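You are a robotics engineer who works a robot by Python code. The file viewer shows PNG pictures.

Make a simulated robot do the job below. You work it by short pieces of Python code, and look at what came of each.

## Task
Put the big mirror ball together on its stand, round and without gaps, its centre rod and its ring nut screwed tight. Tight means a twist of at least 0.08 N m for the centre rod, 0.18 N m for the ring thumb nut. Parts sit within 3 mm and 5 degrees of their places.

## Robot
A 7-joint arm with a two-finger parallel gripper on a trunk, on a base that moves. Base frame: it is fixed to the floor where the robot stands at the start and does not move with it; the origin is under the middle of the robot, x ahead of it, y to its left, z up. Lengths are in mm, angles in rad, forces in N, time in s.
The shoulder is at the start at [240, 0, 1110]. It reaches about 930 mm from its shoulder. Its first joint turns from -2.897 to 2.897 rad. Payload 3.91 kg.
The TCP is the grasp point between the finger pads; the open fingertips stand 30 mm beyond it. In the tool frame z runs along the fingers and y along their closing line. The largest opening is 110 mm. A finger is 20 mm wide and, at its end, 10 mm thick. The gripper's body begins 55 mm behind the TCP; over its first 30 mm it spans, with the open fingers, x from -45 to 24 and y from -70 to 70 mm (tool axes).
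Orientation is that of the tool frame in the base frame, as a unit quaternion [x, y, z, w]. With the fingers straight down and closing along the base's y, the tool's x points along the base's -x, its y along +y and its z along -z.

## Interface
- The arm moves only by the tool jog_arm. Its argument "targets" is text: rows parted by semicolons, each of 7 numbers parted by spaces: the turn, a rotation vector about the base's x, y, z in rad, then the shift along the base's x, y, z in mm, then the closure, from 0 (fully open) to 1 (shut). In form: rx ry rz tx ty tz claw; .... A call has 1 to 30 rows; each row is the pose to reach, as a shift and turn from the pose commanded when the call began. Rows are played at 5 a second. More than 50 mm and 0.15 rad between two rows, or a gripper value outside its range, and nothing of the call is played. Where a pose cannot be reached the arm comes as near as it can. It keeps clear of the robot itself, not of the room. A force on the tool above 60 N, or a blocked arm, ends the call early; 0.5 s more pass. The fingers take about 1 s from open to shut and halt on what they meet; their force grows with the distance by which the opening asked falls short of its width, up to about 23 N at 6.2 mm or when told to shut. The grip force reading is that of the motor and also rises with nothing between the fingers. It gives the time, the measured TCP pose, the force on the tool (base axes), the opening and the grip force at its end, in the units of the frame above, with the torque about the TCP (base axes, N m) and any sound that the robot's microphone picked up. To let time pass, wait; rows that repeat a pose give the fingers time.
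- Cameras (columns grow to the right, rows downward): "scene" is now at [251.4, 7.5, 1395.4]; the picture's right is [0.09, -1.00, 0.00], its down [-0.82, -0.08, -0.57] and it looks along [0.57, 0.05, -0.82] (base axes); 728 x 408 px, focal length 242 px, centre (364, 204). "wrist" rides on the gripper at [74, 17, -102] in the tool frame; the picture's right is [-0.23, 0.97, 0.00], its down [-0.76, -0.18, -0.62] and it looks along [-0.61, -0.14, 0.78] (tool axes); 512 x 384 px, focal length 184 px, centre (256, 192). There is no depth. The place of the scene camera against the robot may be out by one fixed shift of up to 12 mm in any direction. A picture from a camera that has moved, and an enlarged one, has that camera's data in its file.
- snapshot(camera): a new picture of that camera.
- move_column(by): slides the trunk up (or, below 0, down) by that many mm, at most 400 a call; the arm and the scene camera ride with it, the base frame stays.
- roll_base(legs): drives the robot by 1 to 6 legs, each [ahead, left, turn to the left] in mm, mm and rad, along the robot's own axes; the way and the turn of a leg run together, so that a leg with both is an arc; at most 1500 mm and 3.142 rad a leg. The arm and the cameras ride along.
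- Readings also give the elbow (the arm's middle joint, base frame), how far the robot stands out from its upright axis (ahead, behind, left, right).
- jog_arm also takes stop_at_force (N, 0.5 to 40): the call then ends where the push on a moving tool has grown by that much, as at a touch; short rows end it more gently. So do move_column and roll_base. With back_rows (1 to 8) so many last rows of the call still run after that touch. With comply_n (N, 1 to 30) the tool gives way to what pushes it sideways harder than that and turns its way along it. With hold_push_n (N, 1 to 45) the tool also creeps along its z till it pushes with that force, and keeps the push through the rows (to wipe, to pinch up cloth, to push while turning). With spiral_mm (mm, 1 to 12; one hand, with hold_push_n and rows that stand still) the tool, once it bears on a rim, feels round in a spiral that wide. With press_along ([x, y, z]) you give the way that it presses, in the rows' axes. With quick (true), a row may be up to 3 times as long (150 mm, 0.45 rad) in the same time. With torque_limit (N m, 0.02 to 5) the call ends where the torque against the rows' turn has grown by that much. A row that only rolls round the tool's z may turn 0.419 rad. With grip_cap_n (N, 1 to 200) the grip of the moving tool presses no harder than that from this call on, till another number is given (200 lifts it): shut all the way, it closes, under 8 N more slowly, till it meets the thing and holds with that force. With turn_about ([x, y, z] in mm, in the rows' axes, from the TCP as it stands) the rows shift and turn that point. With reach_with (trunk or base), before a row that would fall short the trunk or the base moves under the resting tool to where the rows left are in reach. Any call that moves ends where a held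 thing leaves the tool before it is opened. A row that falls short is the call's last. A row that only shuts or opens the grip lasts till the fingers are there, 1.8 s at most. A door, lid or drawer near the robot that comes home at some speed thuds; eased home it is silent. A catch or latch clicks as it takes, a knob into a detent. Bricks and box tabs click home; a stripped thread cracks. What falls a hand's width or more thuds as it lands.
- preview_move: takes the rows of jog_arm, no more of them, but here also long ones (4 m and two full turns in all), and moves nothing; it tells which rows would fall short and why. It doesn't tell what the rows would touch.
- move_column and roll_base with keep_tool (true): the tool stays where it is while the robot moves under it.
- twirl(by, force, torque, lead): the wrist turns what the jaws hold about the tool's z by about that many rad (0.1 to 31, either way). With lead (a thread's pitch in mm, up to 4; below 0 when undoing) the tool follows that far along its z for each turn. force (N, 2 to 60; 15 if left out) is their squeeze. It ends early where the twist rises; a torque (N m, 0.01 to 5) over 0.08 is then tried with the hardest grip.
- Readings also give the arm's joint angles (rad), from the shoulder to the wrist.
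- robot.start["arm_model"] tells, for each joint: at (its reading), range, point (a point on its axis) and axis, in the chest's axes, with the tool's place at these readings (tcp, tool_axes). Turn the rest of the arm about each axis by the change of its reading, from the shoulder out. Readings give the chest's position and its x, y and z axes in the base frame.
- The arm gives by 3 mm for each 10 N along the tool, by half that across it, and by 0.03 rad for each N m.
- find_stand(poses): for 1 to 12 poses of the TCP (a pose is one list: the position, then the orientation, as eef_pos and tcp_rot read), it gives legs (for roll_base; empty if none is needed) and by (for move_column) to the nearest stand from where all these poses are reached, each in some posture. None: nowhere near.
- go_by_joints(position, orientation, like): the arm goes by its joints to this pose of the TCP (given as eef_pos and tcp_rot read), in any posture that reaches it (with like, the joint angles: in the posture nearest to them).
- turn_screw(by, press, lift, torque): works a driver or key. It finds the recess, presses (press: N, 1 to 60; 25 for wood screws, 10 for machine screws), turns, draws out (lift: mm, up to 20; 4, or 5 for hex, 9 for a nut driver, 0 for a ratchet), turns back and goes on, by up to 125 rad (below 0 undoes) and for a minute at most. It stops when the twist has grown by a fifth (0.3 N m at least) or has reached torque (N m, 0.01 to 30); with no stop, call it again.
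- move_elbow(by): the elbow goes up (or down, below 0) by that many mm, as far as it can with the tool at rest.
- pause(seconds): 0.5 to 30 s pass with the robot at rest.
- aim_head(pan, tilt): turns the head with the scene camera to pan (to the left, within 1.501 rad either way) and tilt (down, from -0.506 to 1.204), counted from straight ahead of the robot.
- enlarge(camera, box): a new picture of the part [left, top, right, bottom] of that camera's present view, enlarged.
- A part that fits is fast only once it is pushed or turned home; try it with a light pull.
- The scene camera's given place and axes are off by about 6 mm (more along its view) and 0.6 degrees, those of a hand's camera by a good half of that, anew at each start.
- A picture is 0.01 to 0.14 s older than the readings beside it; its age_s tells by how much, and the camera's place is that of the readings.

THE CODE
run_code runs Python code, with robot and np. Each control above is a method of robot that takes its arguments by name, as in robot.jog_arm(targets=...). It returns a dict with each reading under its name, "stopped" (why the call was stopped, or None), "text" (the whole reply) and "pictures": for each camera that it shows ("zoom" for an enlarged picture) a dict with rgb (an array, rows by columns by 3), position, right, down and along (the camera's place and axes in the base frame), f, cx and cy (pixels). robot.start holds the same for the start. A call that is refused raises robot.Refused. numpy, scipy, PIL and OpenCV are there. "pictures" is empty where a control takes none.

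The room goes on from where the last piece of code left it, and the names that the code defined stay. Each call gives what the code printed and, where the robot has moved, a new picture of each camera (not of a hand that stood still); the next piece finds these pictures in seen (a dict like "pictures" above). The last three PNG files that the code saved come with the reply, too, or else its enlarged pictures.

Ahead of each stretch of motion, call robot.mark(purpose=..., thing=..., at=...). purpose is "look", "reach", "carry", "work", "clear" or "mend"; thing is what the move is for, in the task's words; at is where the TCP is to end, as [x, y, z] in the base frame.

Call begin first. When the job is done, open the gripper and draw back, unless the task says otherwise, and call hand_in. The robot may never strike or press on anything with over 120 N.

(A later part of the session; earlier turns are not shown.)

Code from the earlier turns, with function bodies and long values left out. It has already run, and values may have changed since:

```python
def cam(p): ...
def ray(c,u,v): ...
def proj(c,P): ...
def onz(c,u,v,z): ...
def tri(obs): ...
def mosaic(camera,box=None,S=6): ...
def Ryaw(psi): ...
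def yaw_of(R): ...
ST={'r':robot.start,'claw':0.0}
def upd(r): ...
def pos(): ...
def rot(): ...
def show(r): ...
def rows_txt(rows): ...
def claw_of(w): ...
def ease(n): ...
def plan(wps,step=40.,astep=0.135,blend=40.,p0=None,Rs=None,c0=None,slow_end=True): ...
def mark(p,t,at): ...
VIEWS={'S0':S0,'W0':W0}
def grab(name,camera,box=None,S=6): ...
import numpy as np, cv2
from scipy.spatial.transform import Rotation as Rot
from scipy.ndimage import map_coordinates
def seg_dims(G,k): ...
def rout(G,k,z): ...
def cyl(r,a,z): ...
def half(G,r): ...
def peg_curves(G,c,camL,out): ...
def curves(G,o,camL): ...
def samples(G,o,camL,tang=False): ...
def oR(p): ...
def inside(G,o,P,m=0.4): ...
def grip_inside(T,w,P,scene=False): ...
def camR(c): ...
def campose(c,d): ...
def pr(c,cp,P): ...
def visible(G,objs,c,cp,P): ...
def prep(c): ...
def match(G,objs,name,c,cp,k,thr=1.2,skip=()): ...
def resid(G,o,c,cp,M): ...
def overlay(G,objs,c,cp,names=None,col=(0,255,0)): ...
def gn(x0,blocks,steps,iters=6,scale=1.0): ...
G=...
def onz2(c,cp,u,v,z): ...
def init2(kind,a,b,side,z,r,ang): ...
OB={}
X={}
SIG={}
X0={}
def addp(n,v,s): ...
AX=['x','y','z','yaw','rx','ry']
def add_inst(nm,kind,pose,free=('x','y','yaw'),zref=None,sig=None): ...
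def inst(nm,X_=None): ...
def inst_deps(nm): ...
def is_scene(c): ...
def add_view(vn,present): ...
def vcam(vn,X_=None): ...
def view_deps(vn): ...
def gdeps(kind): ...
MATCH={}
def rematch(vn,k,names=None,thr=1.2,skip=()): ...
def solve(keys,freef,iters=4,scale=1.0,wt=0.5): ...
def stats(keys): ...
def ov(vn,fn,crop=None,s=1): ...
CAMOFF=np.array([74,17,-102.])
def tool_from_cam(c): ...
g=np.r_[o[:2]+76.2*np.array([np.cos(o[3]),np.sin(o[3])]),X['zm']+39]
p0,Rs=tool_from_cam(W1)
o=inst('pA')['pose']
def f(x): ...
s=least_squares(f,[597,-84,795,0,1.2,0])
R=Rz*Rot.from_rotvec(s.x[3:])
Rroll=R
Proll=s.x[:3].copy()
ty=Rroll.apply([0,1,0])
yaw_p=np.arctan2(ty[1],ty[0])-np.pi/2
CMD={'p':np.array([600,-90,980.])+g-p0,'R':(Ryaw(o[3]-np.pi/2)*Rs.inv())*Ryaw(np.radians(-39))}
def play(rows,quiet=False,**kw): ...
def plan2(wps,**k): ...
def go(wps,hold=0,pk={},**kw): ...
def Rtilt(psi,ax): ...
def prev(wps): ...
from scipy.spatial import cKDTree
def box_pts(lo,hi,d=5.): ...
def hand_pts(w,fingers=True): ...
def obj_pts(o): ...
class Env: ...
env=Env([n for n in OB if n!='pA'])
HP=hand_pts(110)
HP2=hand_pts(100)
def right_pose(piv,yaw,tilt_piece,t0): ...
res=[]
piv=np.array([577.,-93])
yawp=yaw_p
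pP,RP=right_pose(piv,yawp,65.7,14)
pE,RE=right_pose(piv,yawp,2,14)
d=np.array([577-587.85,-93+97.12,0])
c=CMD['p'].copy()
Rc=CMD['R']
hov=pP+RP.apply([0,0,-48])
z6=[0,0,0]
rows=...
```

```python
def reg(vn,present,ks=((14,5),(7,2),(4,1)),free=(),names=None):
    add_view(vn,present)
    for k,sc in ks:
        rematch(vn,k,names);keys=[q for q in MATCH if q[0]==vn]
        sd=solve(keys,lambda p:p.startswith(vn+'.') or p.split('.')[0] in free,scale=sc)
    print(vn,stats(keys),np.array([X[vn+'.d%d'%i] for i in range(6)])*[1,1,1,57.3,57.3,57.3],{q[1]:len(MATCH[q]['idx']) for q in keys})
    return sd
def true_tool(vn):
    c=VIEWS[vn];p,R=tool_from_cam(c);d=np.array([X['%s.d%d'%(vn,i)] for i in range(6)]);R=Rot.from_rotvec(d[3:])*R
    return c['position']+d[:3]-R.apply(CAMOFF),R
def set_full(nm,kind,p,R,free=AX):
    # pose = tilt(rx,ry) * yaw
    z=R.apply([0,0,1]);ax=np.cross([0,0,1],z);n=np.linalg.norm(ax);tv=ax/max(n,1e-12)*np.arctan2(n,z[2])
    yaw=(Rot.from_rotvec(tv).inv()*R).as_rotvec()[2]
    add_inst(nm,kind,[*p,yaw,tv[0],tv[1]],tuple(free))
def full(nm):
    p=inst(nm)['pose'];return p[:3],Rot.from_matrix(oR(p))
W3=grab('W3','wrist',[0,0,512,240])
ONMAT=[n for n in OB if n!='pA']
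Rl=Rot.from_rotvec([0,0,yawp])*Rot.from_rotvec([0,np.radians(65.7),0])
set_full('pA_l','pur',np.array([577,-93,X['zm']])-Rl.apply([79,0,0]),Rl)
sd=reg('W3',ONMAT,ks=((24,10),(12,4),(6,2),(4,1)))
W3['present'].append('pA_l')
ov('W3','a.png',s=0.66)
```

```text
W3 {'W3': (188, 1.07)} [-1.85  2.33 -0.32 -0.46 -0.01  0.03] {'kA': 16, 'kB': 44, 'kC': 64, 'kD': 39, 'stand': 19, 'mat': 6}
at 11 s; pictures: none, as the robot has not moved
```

View /workdir/runs/start0/a.png

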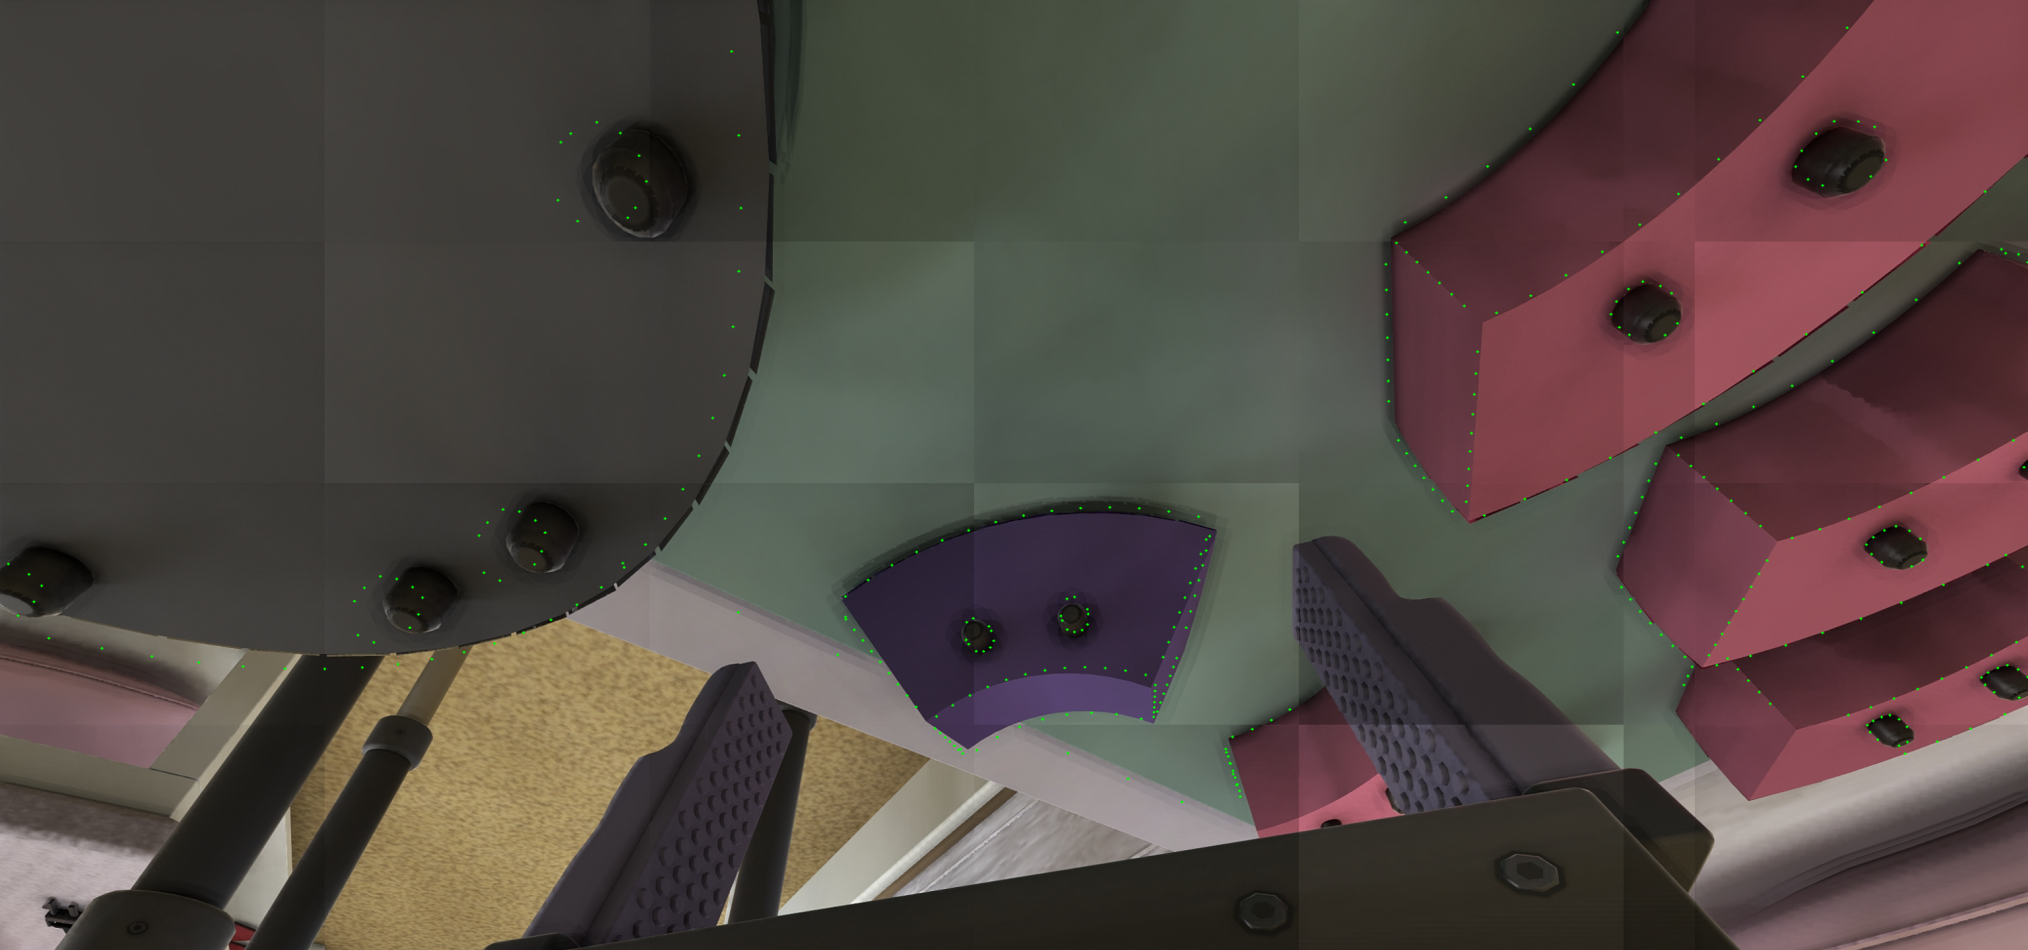

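```python
src3=r'''
def match(G,objs,name,c,cp,kmm,thr=1.2,skip=()):
    o=objs[name];p=o['pose'];R=oR(p);camL=(cp[0]-p[:3])@R
    L,T,N=samples(G,o,camL,True);P=L@R.T+p[:3];T=T@R.T+p[:3]
    u,z=pr(c,cp,P);ut,_=pr(c,cp,T);t=ut-u;t/=np.linalg.norm(t,axis=1)[:,None]+1e-12;n=np.stack([-t[:,1],t[:,0]],1)
    im=prep(c);H,W=im.shape[:2]
    ppm=c['f']/np.maximum(z,30)
    kk=np.clip(kmm*ppm,3,70)
    ok=(z>20)&(u[:,0]>kk+3)&(u[:,0]<W-kk-3)&(u[:,1]>kk+3)&(u[:,1]<H-kk-3)&~np.isin(N,skip)
    if ok.any(): ok[ok]=visible(G,objs,c,cp,P[ok])
    idx=np.where(ok)[0]
    if len(idx)==0: return None
    kk=kk[idx];k=np.ceil(kk.max())
    s=np.arange(-k-1,k+1.01,0.5);w=np.array([-3,-1.5,0,1.5,3.])
    X_=u[idx,None,None]+n[idx,None,None]*s[None,:,None,None]+t[idx,None,None]*w[None,None,:,None]-0.5
    V=np.stack([map_coordinates(im[...,j],[X_[...,1],X_[...,0]],order=1,mode='nearest').mean(2) for j in range(3)],-1)
    g=np.linalg.norm(V[:,2:]-V[:,:-2],axis=-1);s2=s[1:-1]
    pk=(g[:,1:-1]>=g[:,:-2])&(g[:,1:-1]>=g[:,2:])&(np.abs(s2[1:-1])[None]<=kk[:,None])
    sc=np.where(pk,g[:,1:-1]*np.exp(-0.5*(s2[None,1:-1]/(0.8*kk[:,None]))**2),0)
    j=sc.argmax(1)+1;a=np.arange(len(idx));g0,g1,g2=g[a,j-1],g[a,j],g[a,j+1]
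    off=s2[j]+0.5*0.5*(g0-g2)/np.minimum(g0-2*g1+g2,-1e-6)
    good=(g1>thr)&(sc.max(1)>0)
    sig=np.sqrt(0.6**2+(0.15*ppm[idx])**2)*np.where(np.isin(N[idx],['pegt','pegs','pegb','vo','bo']),1.5,1)
    return dict(name=name,idx=idx[good],m=(u[idx]+n[idx]*off[:,None])[good],n=n[idx][good],camL=camL,N=N[idx][good],sig=sig[good])
def resid(G,o,c,cp,M):
    p=o['pose'];P=samples(G,o,M['camL'])[M['idx']]@oR(p).T+p[:3]
    return ((pr(c,cp,P)[0]-M['m'])*M['n']).sum(1)/M['sig']
SCHED=((5,8),(3.5,5),(2,2.5),(1,1.2),(0.7,1))
def reg(vn,present,ks=SCHED,free=(),names=None,fresh=True,quiet=False):
    if fresh: add_view(vn,present)
    for q in [q for q in MATCH if q[0]==vn]: MATCH.pop(q)
    for k,sc in ks:
        rematch(vn,k,names);keys=[q for q in MATCH if q[0]==vn]
        sd=solve(keys,lambda p:p.startswith(vn+'.') or p.split('.')[0] in free,scale=sc,wt=1.0 if sc<2 else sc)
    if not quiet: print(vn,stats(keys),np.array([X[vn+'.d%d'%i] for i in range(6)])*[1,1,1,57.3,57.3,57.3],{q[1]:len(MATCH[q]['idx']) for q in keys})
    return sd
def ba(views,ks=((1.5,2),(0.8,1)),fixed=lambda p:False):
    for k,sc in ks:
        for v in views: rematch(v,k)
        keys=[q for q in MATCH if q[0] in views]
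        sd=solve(keys,lambda p:not fixed(p),iters=3,scale=sc,wt=0.5)
    print(stats(keys))
    for v in ['sc','he']+list(views): print(v,np.array([X[v+'.d%d'%i] for i in range(6)])*[1,1,1,57.3,57.3,57.3])
    return sd
'''
open('vis3.py','w').write(src3);exec(src3)
sd=reg('W3',ONMAT+['pA_l'],free=('pA_l',))
ov('W3','o1.png',s=0.66)
reg('W2',['mat','stand','cap','kA'])
sd=ba(['S0','S1','W0','W1','W3'])
print({k:(round(X[k],2),round(float(sd[k]),2)) for k in list(G)+['zm']})
for n in ['stand','cap','pF','pC','pA_l']: print(n,inst(n)['pose'][:3],np.degrees(inst(n)['pose'][3:]).round(2))
ov('W3','o1.png',s=0.66)
```

```text
W3 {'W3': (364, 0.38)} [-2.05  4.3   3.2  -0.02  0.06  0.02] {'kA': 13, 'kB': 77, 'kC': 68, 'kD': 39, 'stand': 67, 'pA_l': 100}
W2 {'W2': (27, 0.28)} [ 0.91  1.64  2.11  0.13  0.46 -0.02] {'mat': 8, 'stand': 14, 'cap': 5}
{'S0': (1278, 0.23), 'W0': (1038, 0.25), 'S1': (1634, 0.23), 'W1': (492, 0.34), 'W3': (364, 0.35)}
sc [ 7.53  1.95  0.92 -0.28  0.11  0.05]
he [-1.17  0.34 -1.51  0.02 -0.08  0.3 ]
S0 [-0.12 -0.03 -0.08  0.   -0.01 -0.  ]
S1 [ 0.12  0.    0.08 -0.    0.01  0.  ]
W0 [-0.95  0.25 -0.84  0.06  0.02 -0.02]
W1 [ 0.74 -0.73 -0.47  0.04 -0.02 -0.08]
W3 [ 0.15  0.56  1.36  0.01  0.06 -0.01]
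{'gap': (np.float64(0.5), 0.13), 'tile': (np.float64(0.13), 0.36), 'tile2': (np.float64(0.15), 0.35), 'peg_r': (np.float64(3.16), 0.03), 'peg_h': (np.float64(7.43), 0.19), 'peg_hc': (np.float64(5.5), 1.0), 'peg_rt': (np.float64(2.36), 0.14), 'plate_r': (np.float64(79.39), 0.24), 'st_pr': (np.float64(67.9), 0.21), 'st_pa': (np.float64(0.17), 0.0), 'mat_a': (np.float64(184.57), 0.57), 'mat_b': (np.float64(448.43), 1.36), 'cap_hr': (np.float64(4.65), 0.08), 'cap_br': (np.float64(15.24), 0.09), 'cap_h': (np.float64(55.23), 0.22), 'cap_r': (np.float64(79.38), 0.26), 'pur_ri': (np.float64(56.03), 0.31), 'pur_rb': (np.float64(79.7), 0.56), 'pur_rt': (np.float64(97.57), 0.52), 'pur_h': (np.float64(39.89), 0.15), 'pur_pr': (np.float64(68.14), 0.35), 'pur_pa': (np.float64(0.17), 0.0), 'pink_ri': (np.float64(56.06), 0.31), 'pink_rb': (np.float64(97.59), 0.54), 'pink_rt': (np.float64(97.01), 0.52), 'pink_h': (np.float64(39.94), 0.13), 'pink_pr': (np.float64(68.16), 0.34), 'pink_pa': (np.float64(0.17), 0.0), 'grey_ri': (np.float64(56.06), 0.31), 'grey_rb': (np.float64(97.01), 0.54), 'grey_rt': (np.float64(78.86), 0.49), 'grey_h': (np.float64(40.2), 0.15), 'zm': (np.float64(768.74), 2.4)}
stand [630.4   86.86 843.61] [-0.16  0.    0.  ]
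cap [832.67  29.51 768.74] [0. 0. 0.]
pF [826.71 383.71 768.74] [75.03  0.    0.  ]
pC [ 846.11 -227.01  768.74] [-90.22   0.     0.  ]
pA_l [ 550.37 -118.87  840.02] [ 47.13 -49.21  39.75]
at 11 s; pictures: none, as the robot has not moved
```

View /workdir/runs/start0/o1.png

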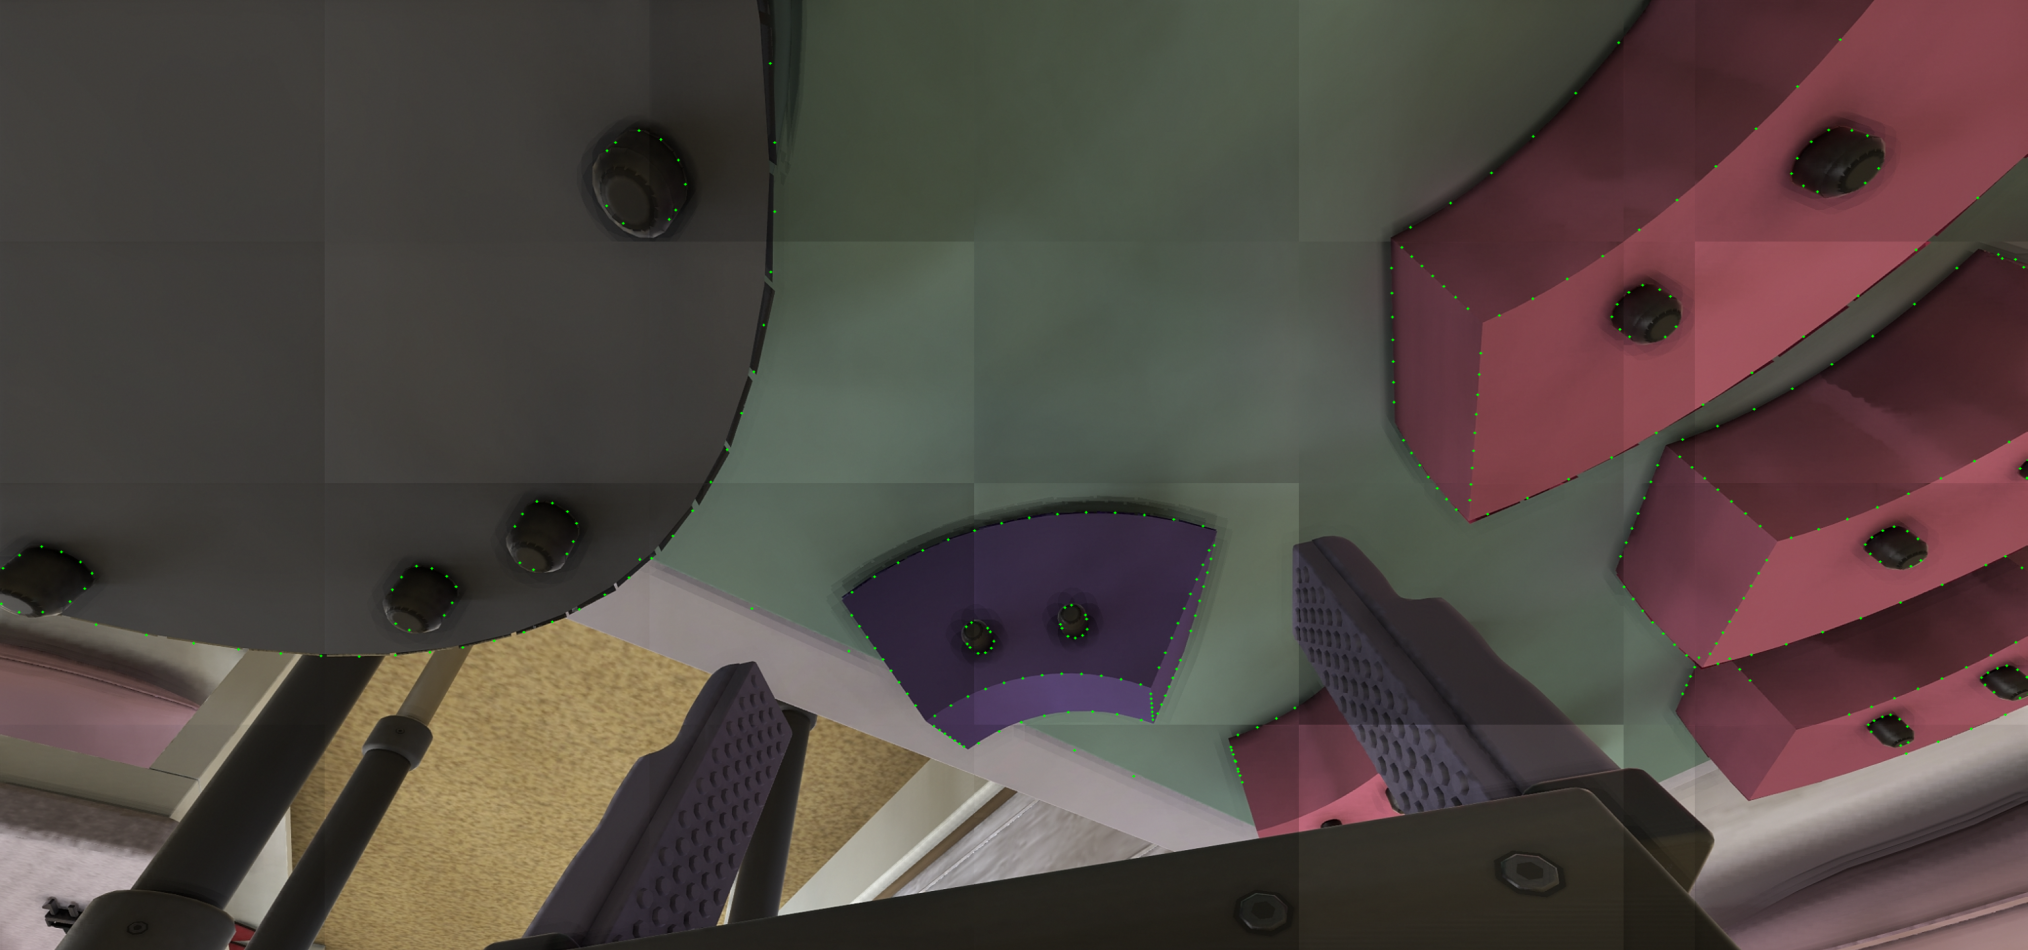

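```python
reg('W2',['mat','stand','cap'])
o=inst('pA')['pose'];Rz=Rot.from_rotvec([0,0,o[3]]);print('TCP at the failed grasp, old seg frame',Rz.inv().apply(true_tool('W2')[0]-o[:3]))
pl,Rl=full('pA_l');ri,rb,rt,h=seg_dims(X,'pur')
C1=pl+Rl.apply(cyl(rt,half(X,rt),h));C2=pl+Rl.apply(cyl(rt,-half(X,rt),h));bo=pl+Rl.apply([rb,0,0]);to=pl+Rl.apply([rt,0,h])
print(C1,C2,bo,to,X['zm'],np.degrees(np.arccos(Rl.apply([0,0,1])[2])))
ty=(C1-C2)/np.linalg.norm(C1-C2);yawp=np.arctan2(ty[1],ty[0])-np.pi/2;print(np.degrees(yawp))
tp,tR=true_tool('W3');print('true',tp,'cmd',CMD['p'],np.degrees((tR*CMD['R'].inv()).as_rotvec()))
Cm=(C1+C2)/2
RP=Rot.from_rotvec([0,0,yawp])*Rot.from_rotvec([0,np.radians(14),0])*Ryaw(np.pi)
pP=Cm-RP.apply([2,0,23]);print(pP,'lowest finger point over mat',(pP+RP.apply([10,0,30]))[2]-X['zm'])
env=Env(ONMAT);print(env.clr(RP.apply(HP)+pP))
```

```text
W2 {'W2': (26, 0.24)} [ 1.54  0.84  0.56  0.03  0.45 -0.03] {'mat': 8, 'stand': 14, 'cap': 4}
TCP at the failed grasp, old seg frame [76.51  1.   42.23]
[564.61 -33.74 779.5 ] [637.78 -96.69 785.43] [577.11 -94.47 769.01] [605.49 -61.29 771.04] 768.7408927936233 63.25816257869398
49.29256425591496
true [611.9  -52.37 850.65] cmd [612.19 -52.42 850.86] [ 0.08 -0.05  0.22]
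[603.56 -62.47 805.26] lowest finger point over mat 4.995997239914914
(15.9, 'stand')
at 11 s; pictures: none, as the robot has not moved
```

```python
pP=Cm-RP.apply([2,0,21])
corr=CMD['p']-tp
mark('mend','purple mirror ball segment',pP)
r=go([(pP+corr,RP*(tR.inv()*CMD['R']),0)],pk=dict(step=12),stop_at_force=4)
if not r['stopped']:
    r=play([[0,0,0,0,0,0,claw_of(104)],[0,0,0,0,0,0,claw_of(100)],[0,0,0,0,0,0,1]],grip_cap_n=10)
```

```text
t 13.3 pos [602.6, -61.8, 801.3] yaw -130.70 zaxis [-0.1563, -0.1831, -0.9706] F [0.7, -0.6, 0.6] M [0.02, -0.03, 0.01] w 109.1 g 0.0 stop None
   q [1.127, 1.485, -1.836, 2.128, -1.745, 1.634, 0.168] elbow [421.6, -311.1, 1071.4] chest [140.8, -0.9, 1110.9] {"joints allow a turn about the tool's z of": [2.967, -3.142]}
   meas-cmd [-0.92  1.09 -2.23] [ 0.1  -0.13  0.24]
t 14.8 pos [602.7, -62.0, 801.2] yaw -130.70 zaxis [-0.1563, -0.1831, -0.9706] F [0.3, 1.1, 0.2] M [0.01, 0.0, -0.01] w 94.8 g 9.2 stop None
   q [1.129, 1.487, -1.836, 2.128, -1.745, 1.632, 0.166] elbow [421.6, -311.1, 1071.4] chest [140.8, -0.9, 1110.9] {'mean force': [-0.17, -0.13, 0.06], "joints allow a turn about the tool's z of": [2.967, -3.142]}
   meas-cmd [-0.82  0.89 -2.33] [ 0.1  -0.13  0.24]
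at 15 s; pictures: scene, wrist
```

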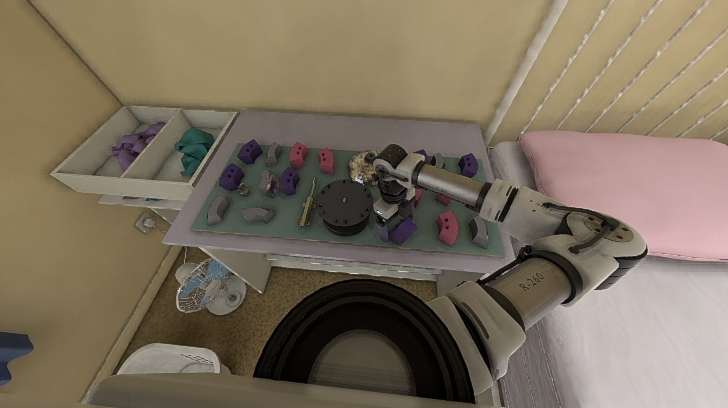

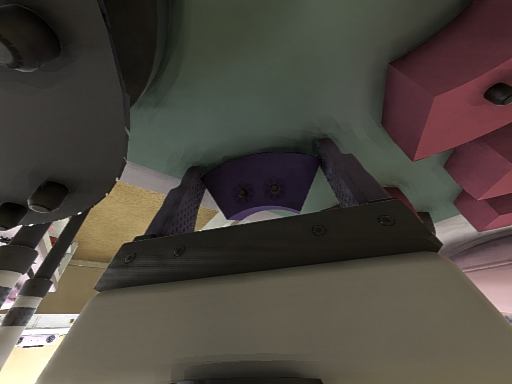

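```python
W4=grab('W4','wrist',[0,0,512,240])
set_full('pA_m','pur',*full('pA_l'))
sd=reg('W4',ONMAT+['pA_m'],free=('pA_m',))
tp,tR=true_tool('W4');print('true',tp,'cmd',CMD['p'],np.degrees((tR*CMD['R'].inv()).as_rotvec()))
pl,Rl=full('pA_m')
for nm,q in [('C1',cyl(rt,half(X,rt),h)),('C2',cyl(rt,-half(X,rt),h)),('bo',[rb,0,0]),('to',[rt,0,h])]:
    P=pl+Rl.apply(q);print(nm,P,tR.inv().apply(P-tp))
print(np.degrees(np.arccos(Rl.apply([0,0,1])[2])))
ov('W4','o1.png',crop=(900,700,2300,1440))
```

```text
W4 {'W4': (178, 0.29)} [-0.11  0.67  0.24  0.09 -0.02 -0.07] {'kB': 53, 'kC': 21, 'stand': 43, 'pA_m': 61}
true [603.38 -62.58 801.65] cmd [603.52 -62.89 803.53] [ 0.23 -0.09  0.16]
C1 [564.45 -33.6  779.86] [  1.86 -48.38  22.04]
C2 [637.37 -96.85 785.62] [ 0.18 48.14 16.41]
bo [576.51 -94.52 769.95] [-32.93   0.55  40.77]
to [605.09 -61.47 771.21] [ 9.19  0.59 29.08]
64.26205684425081
at 15 s; pictures: o1.png
```

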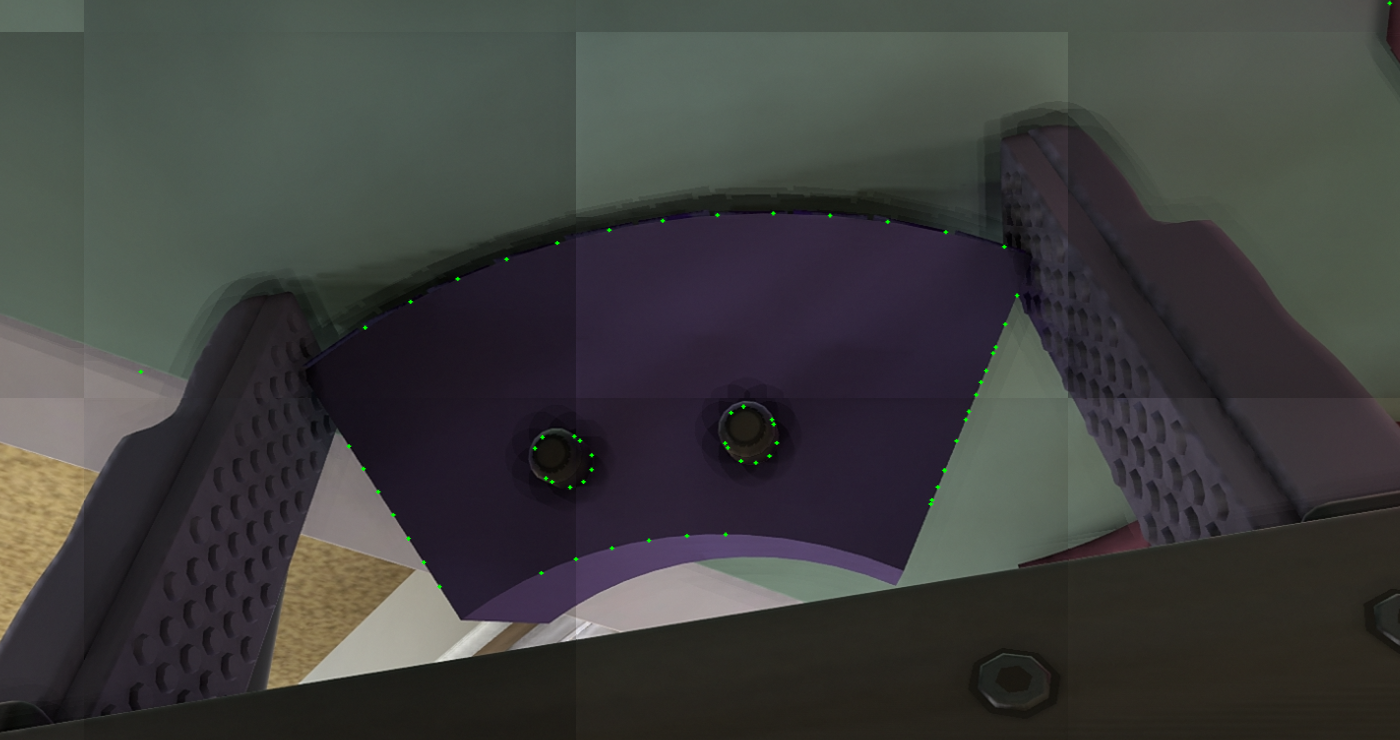

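View /workdir/runs/start0/o1.png

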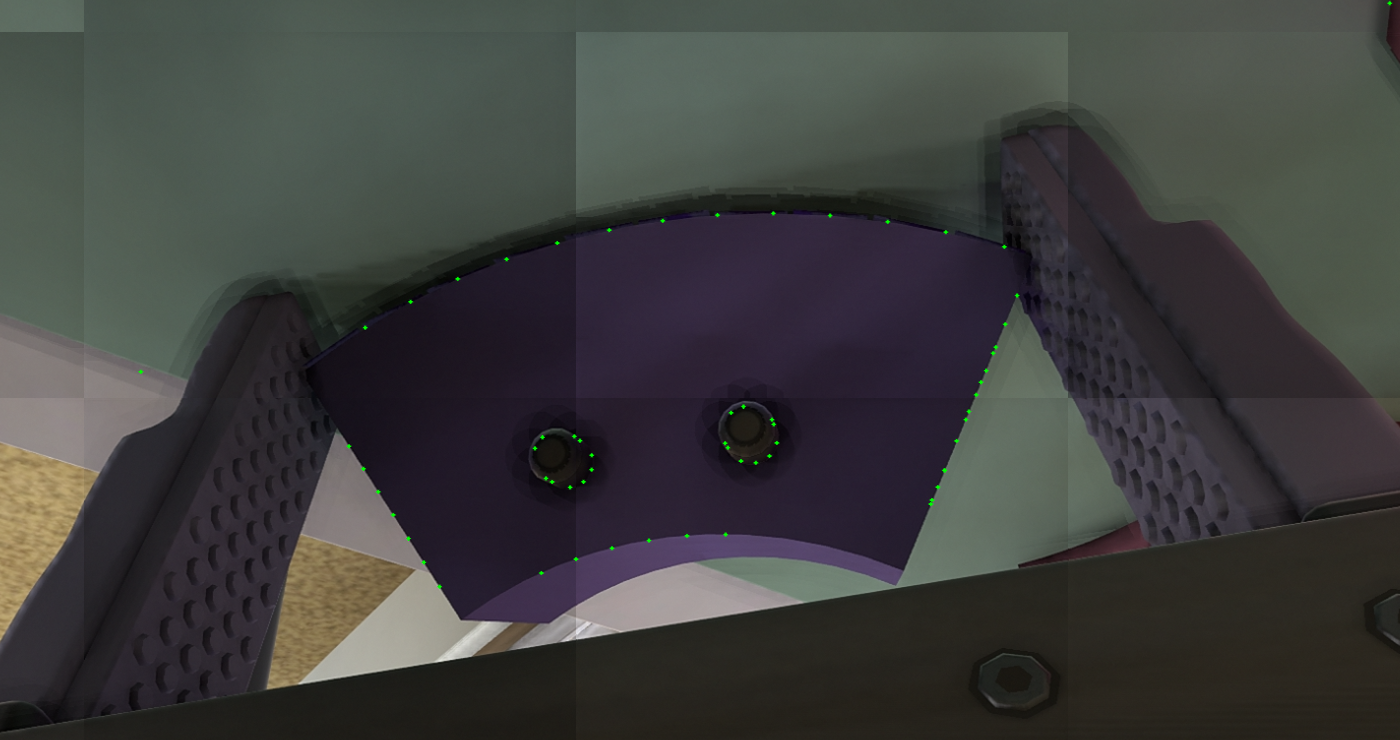

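```python
bo=pl+Rl.apply([rb,0,0]);Rend=Rot.from_rotvec([0,0,yawp])*Rot.from_rotvec([0,np.radians(1.5),0])
dv=(Rend*Rl.inv()).as_rotvec();n=10;rows=[]
for t in ease(n):
    D=Rot.from_rotvec(dv*t);sh=D.apply(tp-bo)+bo-tp+[0,0,2.0*np.sin(np.pi*t)**0.5*(t<1)+(X['zm']+1.2-bo[2])*t]
    rows.append(list(dv*t)+list(sh)+[1])
print(np.round(rows,2));print(env.clr((D*tR).apply(HP2)+tp+sh))
print(robot.preview_move(targets=rows_txt(rows))['text'])
mark('mend','purple mirror ball segment',tp+sh)
r=play(rows)
```

```text
[[  0.06  -0.04   0.    -1.5   -1.77   3.74   1.  ]
 [  0.13  -0.1    0.01  -3.76  -4.46   7.83   1.  ]
 [  0.22  -0.17   0.01  -6.73  -8.05  12.08   1.  ]
 [  0.32  -0.25   0.01 -10.32 -12.45  15.97   1.  ]
 [  0.43  -0.34   0.02 -14.36 -17.45  19.08   1.  ]
 [  0.54  -0.42   0.02 -18.59 -22.75  21.15   1.  ]
 [  0.64  -0.5    0.03 -22.73 -27.97  22.09   1.  ]
 [  0.73  -0.57   0.03 -26.47 -32.75  22.05   1.  ]
 [  0.81  -0.63   0.03 -29.57 -36.72  21.3    1.  ]
 [  0.86  -0.67   0.04 -31.8  -39.6   19.9    1.  ]]
(9.2, 'kA')
every row is in reach
t 17.1 pos [570.7, -99.2, 822.1] yaw -129.76 zaxis [0.4453, 0.6046, -0.6604] F [-0.2, 0.5, -0.9] M [0.01, 0.0, 0.01] w 94.8 g 8.9 stop None
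   q [2.032, 1.138, -1.874, 2.288, -1.529, 0.979, -0.749] elbow [127.8, -304.9, 949.3] chest [139.8, 0.4, 1110.2] {"joints allow a turn about the tool's z of": [5.236, -2.094]}
   meas-cmd [-1.03  3.29 -1.33] [ 0.07  0.12 -0.17]
at 17 s; pictures: scene, wrist
```

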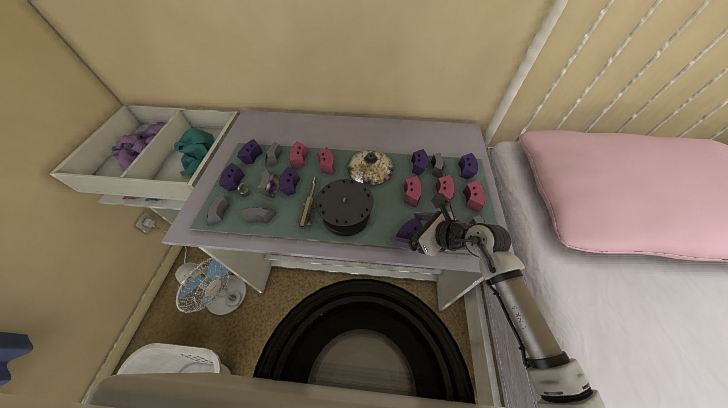

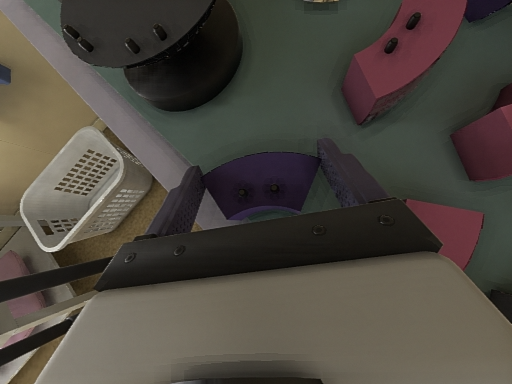

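```python
W5=grab('W5','wrist',[0,0,512,240])
tp5,tR5=tool_from_cam(W5)
set_full('pA_n','pur',tp5+(tR5*tR.inv()).apply(pl-tp),tR5*tR.inv()*Rl)
sd=reg('W5',ONMAT+['pA_n'],free=('pA_n',))
tp,tR=true_tool('W5');print('true',tp,'cmd',CMD['p'],np.degrees((tR*CMD['R'].inv()).as_rotvec()))
pl,Rl=full('pA_n')
for nm,q in [('C1',cyl(rt,half(X,rt),h)),('C2',cyl(rt,-half(X,rt),h)),('bo',[rb,0,0]),('b1',cyl(ri,.52,0)),('b2',cyl(ri,-.52,0))]:
    P=pl+Rl.apply(q);print(nm,P,tR.inv().apply(P-tp))
print(inst('pA_n')['pose'][:3],np.degrees(inst('pA_n')['pose'][3:]),X['zm'])
ov('W5','o1.png',s=0.5)
```

```text
W5 {'W5': (272, 0.55)} [-0.54  1.51 -0.24 -0.49  0.05  0.11] {'pB': 8, 'kB': 81, 'kC': 28, 'stand': 78, 'mat': 14, 'pA_n': 63}
true [ 571.55 -102.4   821.79] cmd [ 571.73 -102.49  823.43] [-0.4   0.04 -0.21]
C1 [544.09 -58.52 810.03] [  2.18 -48.34  21.84]
C2 [ 616.96 -122.09  810.98] [ 0.98 48.16 15.68]
bo [576.98 -94.97 770.72] [-32.02   0.9   40.83]
b1 [ 535.57 -100.07  771.07] [-51.86 -28.64  19.05]
b2 [ 577.53 -136.68  771.62] [-52.56  26.93  15.5 ]
[ 524.58 -155.01  772.32] [48.9  -1.23  0.33] 768.7408927936233
at 17 s; pictures: o1.png
```

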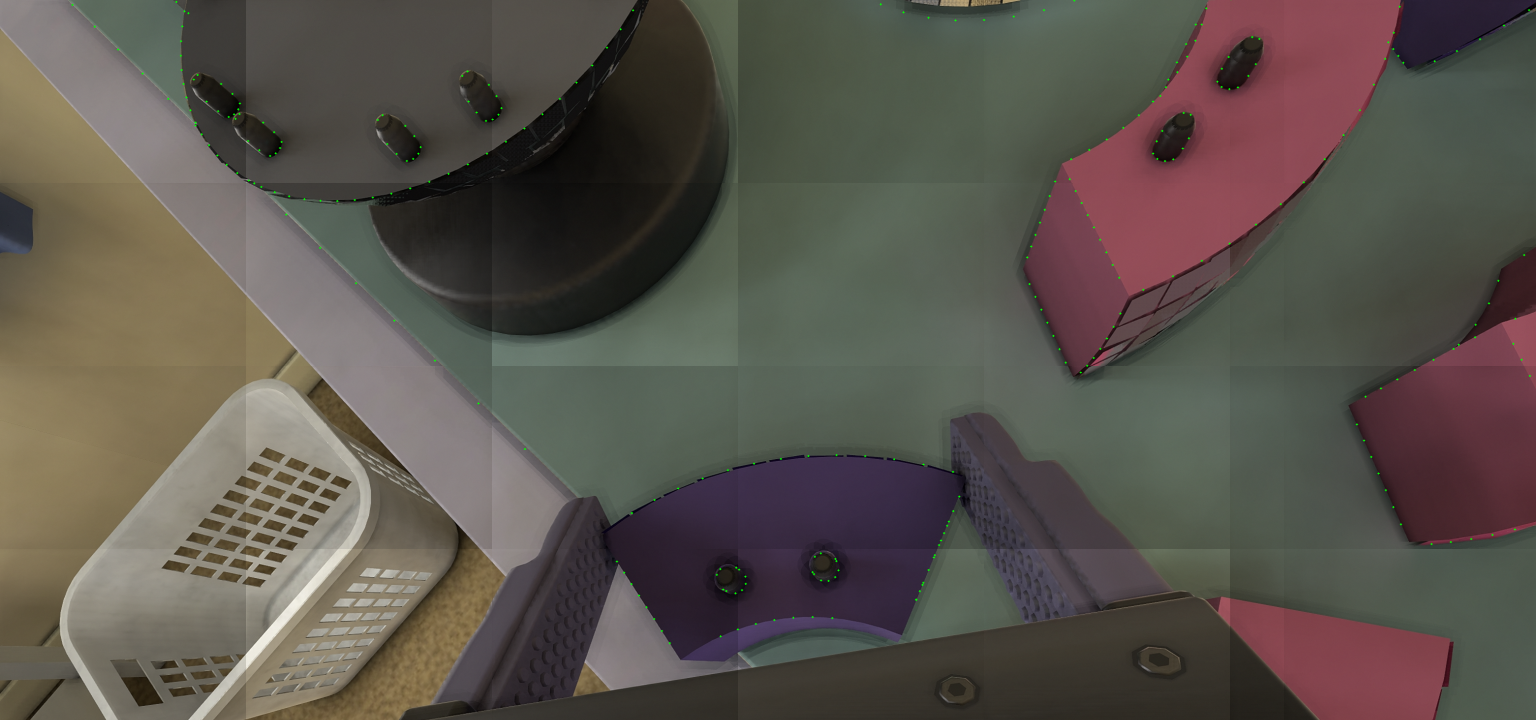

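```python
o=inst('pA_n')['pose'];cen=pl+Rl.apply([73,0,0]);yawp=o[3]
gp=np.array([cen[0],cen[1],X['zm']+40]);hov=gp+[0,0,52]
mark('mend','purple mirror ball segment',hov)
r=play([[0,0,0,0,0,-1.2,1],[0,0,0,0,0,-2.2,1],[0,0,0,0,0,-2.2,claw_of(98)],[0,0,0,0,0,-2.2,0]])
Rc=CMD['R']
w1=CMD['p']+Rc.apply([0,0,-22])+[0,0,22]
Rm=Rot.from_rotvec([0,0,yawp])*Rot.from_rotvec([0,np.radians(-20),0])*Ryaw(np.pi*1.08)
r=go([(w1,Rc,0),(hov+[0,0,18],Rm,0),(hov,Ryaw(yawp-np.pi/2),claw_of(78))],hold=1,pk=dict(step=25,blend=15))
```

```text
t 18.4 pos [569.5, -100.1, 820.7] yaw -129.65 zaxis [0.4442, 0.6025, -0.6631] F [0.7, 0.8, -0.4] M [0.03, 0.02, 0.02] w 109.7 g 0.0 stop None
   q [2.032, 1.138, -1.88, 2.288, -1.532, 0.977, -0.749] elbow [127.8, -304.9, 949.3] chest [139.8, 0.4, 1110.2] {'mean force': [-0.01, -0.03, 0.29], "joints allow a turn about the tool's z of": [5.236, -2.094]}
   meas-cmd [-2.23  2.39 -0.53] [-0.14  0.18 -0.14]
t 22.4 pos [572.3, -99.2, 860.1] yaw -40.86 zaxis [0.0, 0.0, -1.0] F [0.2, 0.1, 0.0] M [0.02, -0.01, 0.01] w 77.8 g 0.1 stop None
   q [1.443, 1.641, -1.728, 2.332, -1.628, 1.407, -1.539] elbow [320.1, -351.0, 1125.1] chest [140.1, 0.6, 1106.7] {"joints allow a turn about the tool's z of": [4.538, -1.396]}
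   meas-cmd [-0.27  0.81 -0.64] [-0.    0.    0.25]
at 22 s; pictures: scene, wrist
```

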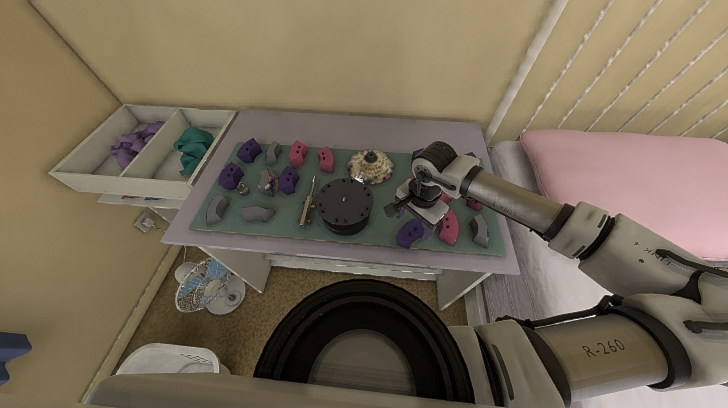

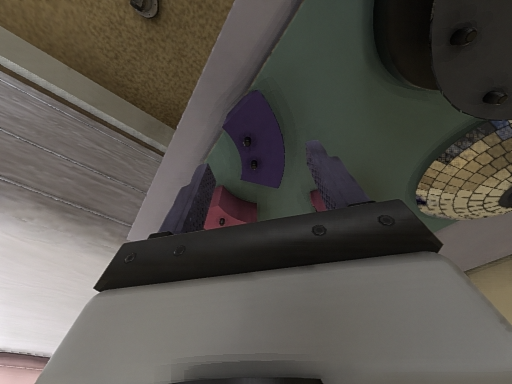

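```python
W6=grab('W6','wrist',[100,0,512,240])
o=inst('pA_n')['pose'];add_inst('pA2','pur',[o[0],o[1],0,o[3],0,0],zref=['zm'])
sd=reg('W6',ONMAT+['pA2'],free=('pA2',))
SIG['peg_h']=3;X['peg_h']=9;X['peg_hc']=X0['peg_hc']=6.5
for v in VIEWS:
    if v.startswith('W'):
        for i in range(6): SIG['%s.d%d'%(v,i)]=1.0 if i<3 else 0.004
sd=ba(['S0','S1','W0','W1','W3','W4','W5','W6'],ks=((2.5,3),(1.5,2),(0.8,1)))
print({k:round(float(X[k]),2) for k in list(G)+['zm']})
for n in ['stand','cap','pF','pC','pA2']: print(n,inst(n)['pose'][:3],np.degrees(inst(n)['pose'][3:]).round(2))
ov('W5','o1.png',s=0.66)
tp,tR=true_tool('W6');print('true',tp,'cmd',CMD['p'],np.degrees((tR*CMD['R'].inv()).as_rotvec()))
```

```text
W6 {'W6': (162, 0.36)} [-0.03 -0.03  0.56 -0.07  0.08 -0.1 ] {'kA': 20, 'stand': 39, 'mat': 4, 'cap': 8, 'pA2': 91}
{'S0': (1284, 0.24), 'W0': (1066, 0.25), 'S1': (1640, 0.25), 'W1': (504, 0.34), 'W3': (365, 0.32), 'W4': (178, 0.24), 'W5': (274, 0.43), 'W6': (163, 0.35)}
sc [ 8.42  2.58  1.22 -0.28  0.05 -0.06]
he [-1.7   0.04 -1.04 -0.04 -0.    0.19]
S0 [-0.09 -0.04 -0.07  0.   -0.01 -0.  ]
S1 [ 0.09  0.    0.06 -0.    0.01  0.  ]
W0 [-1.32  0.11 -1.    0.07  0.07 -0.04]
W1 [ 0.84 -0.71 -0.66  0.08 -0.02 -0.09]
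W3 [ 0.39  0.13  1.39  0.06 -0.02  0.01]
W4 [ 0.13  0.23  0.24  0.15 -0.11 -0.04]
W5 [-0.26  0.48 -0.3  -0.43  0.16  0.1 ]
W6 [ 0.15 -0.09  0.44 -0.01  0.08 -0.11]
{'gap': 0.46, 'tile': 0.15, 'tile2': 0.12, 'peg_r': 3.18, 'peg_h': 7.52, 'peg_hc': 6.5, 'peg_rt': 2.34, 'plate_r': 79.35, 'st_pr': 67.9, 'st_pa': 0.17, 'mat_a': 184.65, 'mat_b': 448.57, 'cap_hr': 4.66, 'cap_br': 15.24, 'cap_h': 55.4, 'cap_r': 79.05, 'pur_ri': 55.98, 'pur_rb': 79.62, 'pur_rt': 97.49, 'pur_h': 39.94, 'pur_pr': 68.06, 'pur_pa': 0.17, 'pink_ri': 56.04, 'pink_rb': 97.38, 'pink_rt': 96.99, 'pink_h': 39.97, 'pink_pr': 68.13, 'pink_pa': 0.17, 'grey_ri': 56.01, 'grey_rb': 97.15, 'grey_rt': 78.81, 'grey_h': 40.21, 'zm': 767.92}
stand [629.93  86.62 843.09] [-0.04  0.    0.  ]
cap [832.49  29.82 767.92] [0. 0. 0.]
pF [825.83 384.   767.92] [75.16  0.    0.  ]
pC [ 846.58 -227.03  767.92] [-90.09   0.     0.  ]
pA2 [ 523.64 -154.17  767.92] [48.87  0.    0.  ]
true [572.69 -99.33 860.76] cmd [ 572.57 -100.01  860.74] [0.   0.09 0.02]
at 22 s; pictures: none, as the robot has not moved
```

View /workdir/runs/start0/o1.png

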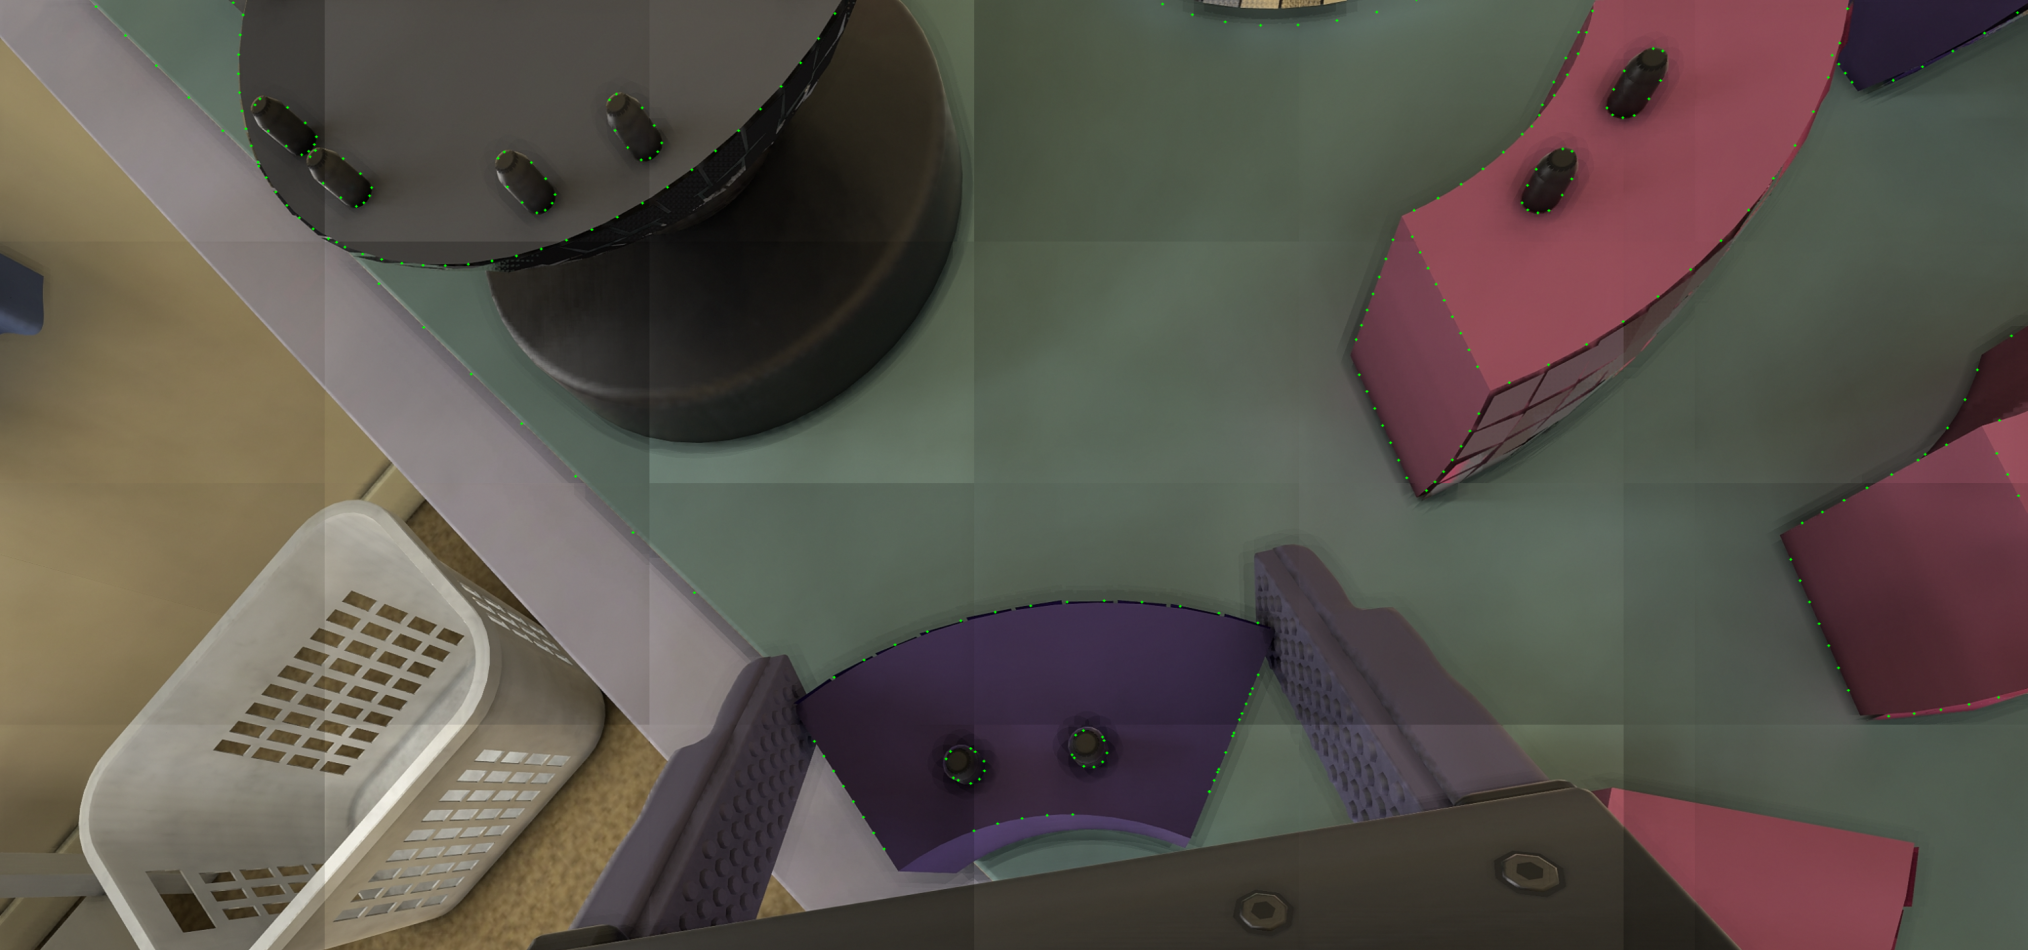

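```python
def seg_pt(nm,r,z):
    p,R=full(nm);return p+R.apply([r,0,z])
gp=seg_pt('pA2',75,40);yawp=inst('pA2')['pose'][3]
mark('reach','purple mirror ball segment',gp)
r=go([(gp+CMD['p']-tp,Ryaw(yawp-np.pi/2),claw_of(78))],hold=1,pk=dict(step=12))
```

```text
t 23.9 pos [572.5, -96.9, 807.6] yaw -40.96 zaxis [0.0014, 0.0037, -1.0] F [-0.2, -0.1, 0.5] M [-0.02, 0.0, 0.02] w 77.8 g 0.0 stop None
   q [1.415, 1.578, -1.868, 2.297, -1.765, 1.344, -1.524] elbow [328.2, -350.3, 1099.6] chest [140.4, 0.5, 1106.7] {"joints allow a turn about the tool's z of": [4.712, -1.396]}
   meas-cmd [-0.36  1.47 -0.3 ] [ 0.21 -0.08  0.17]
at 24 s; pictures: scene, wrist
```

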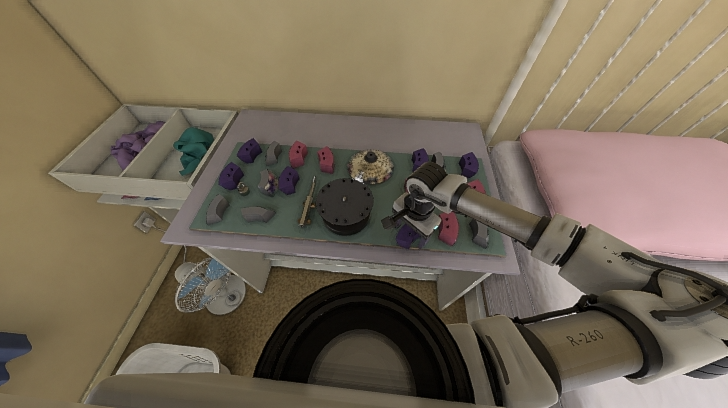

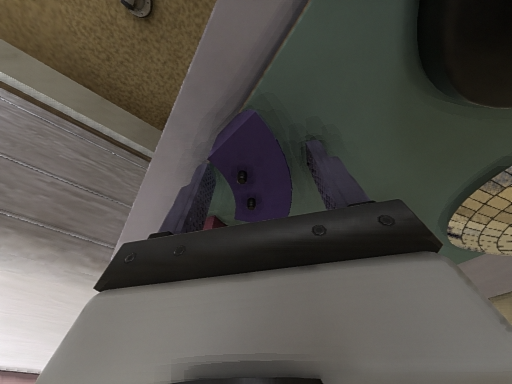

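```python
r=play([[0,0,0,0,0,0,claw_of(64)],[0,0,0,0,0,0,claw_of(54)],[0,0,0,0,0,0,1]],grip_cap_n=7)
```

```text
t 27.0 pos [572.4, -96.9, 807.7] yaw -40.96 zaxis [0.0014, 0.0037, -1.0] F [-0.8, 0.1, 0.0] M [0.0, 0.01, -0.02] w 42.3 g 6.5 stop None
   q [1.415, 1.578, -1.868, 2.299, -1.765, 1.344, -1.524] elbow [328.2, -350.3, 1099.6] chest [140.3, 0.5, 1106.7] {'mean force': [-0.1, -0.02, -0.12], "joints allow a turn about the tool's z of": [4.712, -1.396]}
   meas-cmd [-0.46  1.47 -0.2 ] [ 0.21 -0.08  0.17]
at 27 s; pictures: scene, wrist
```

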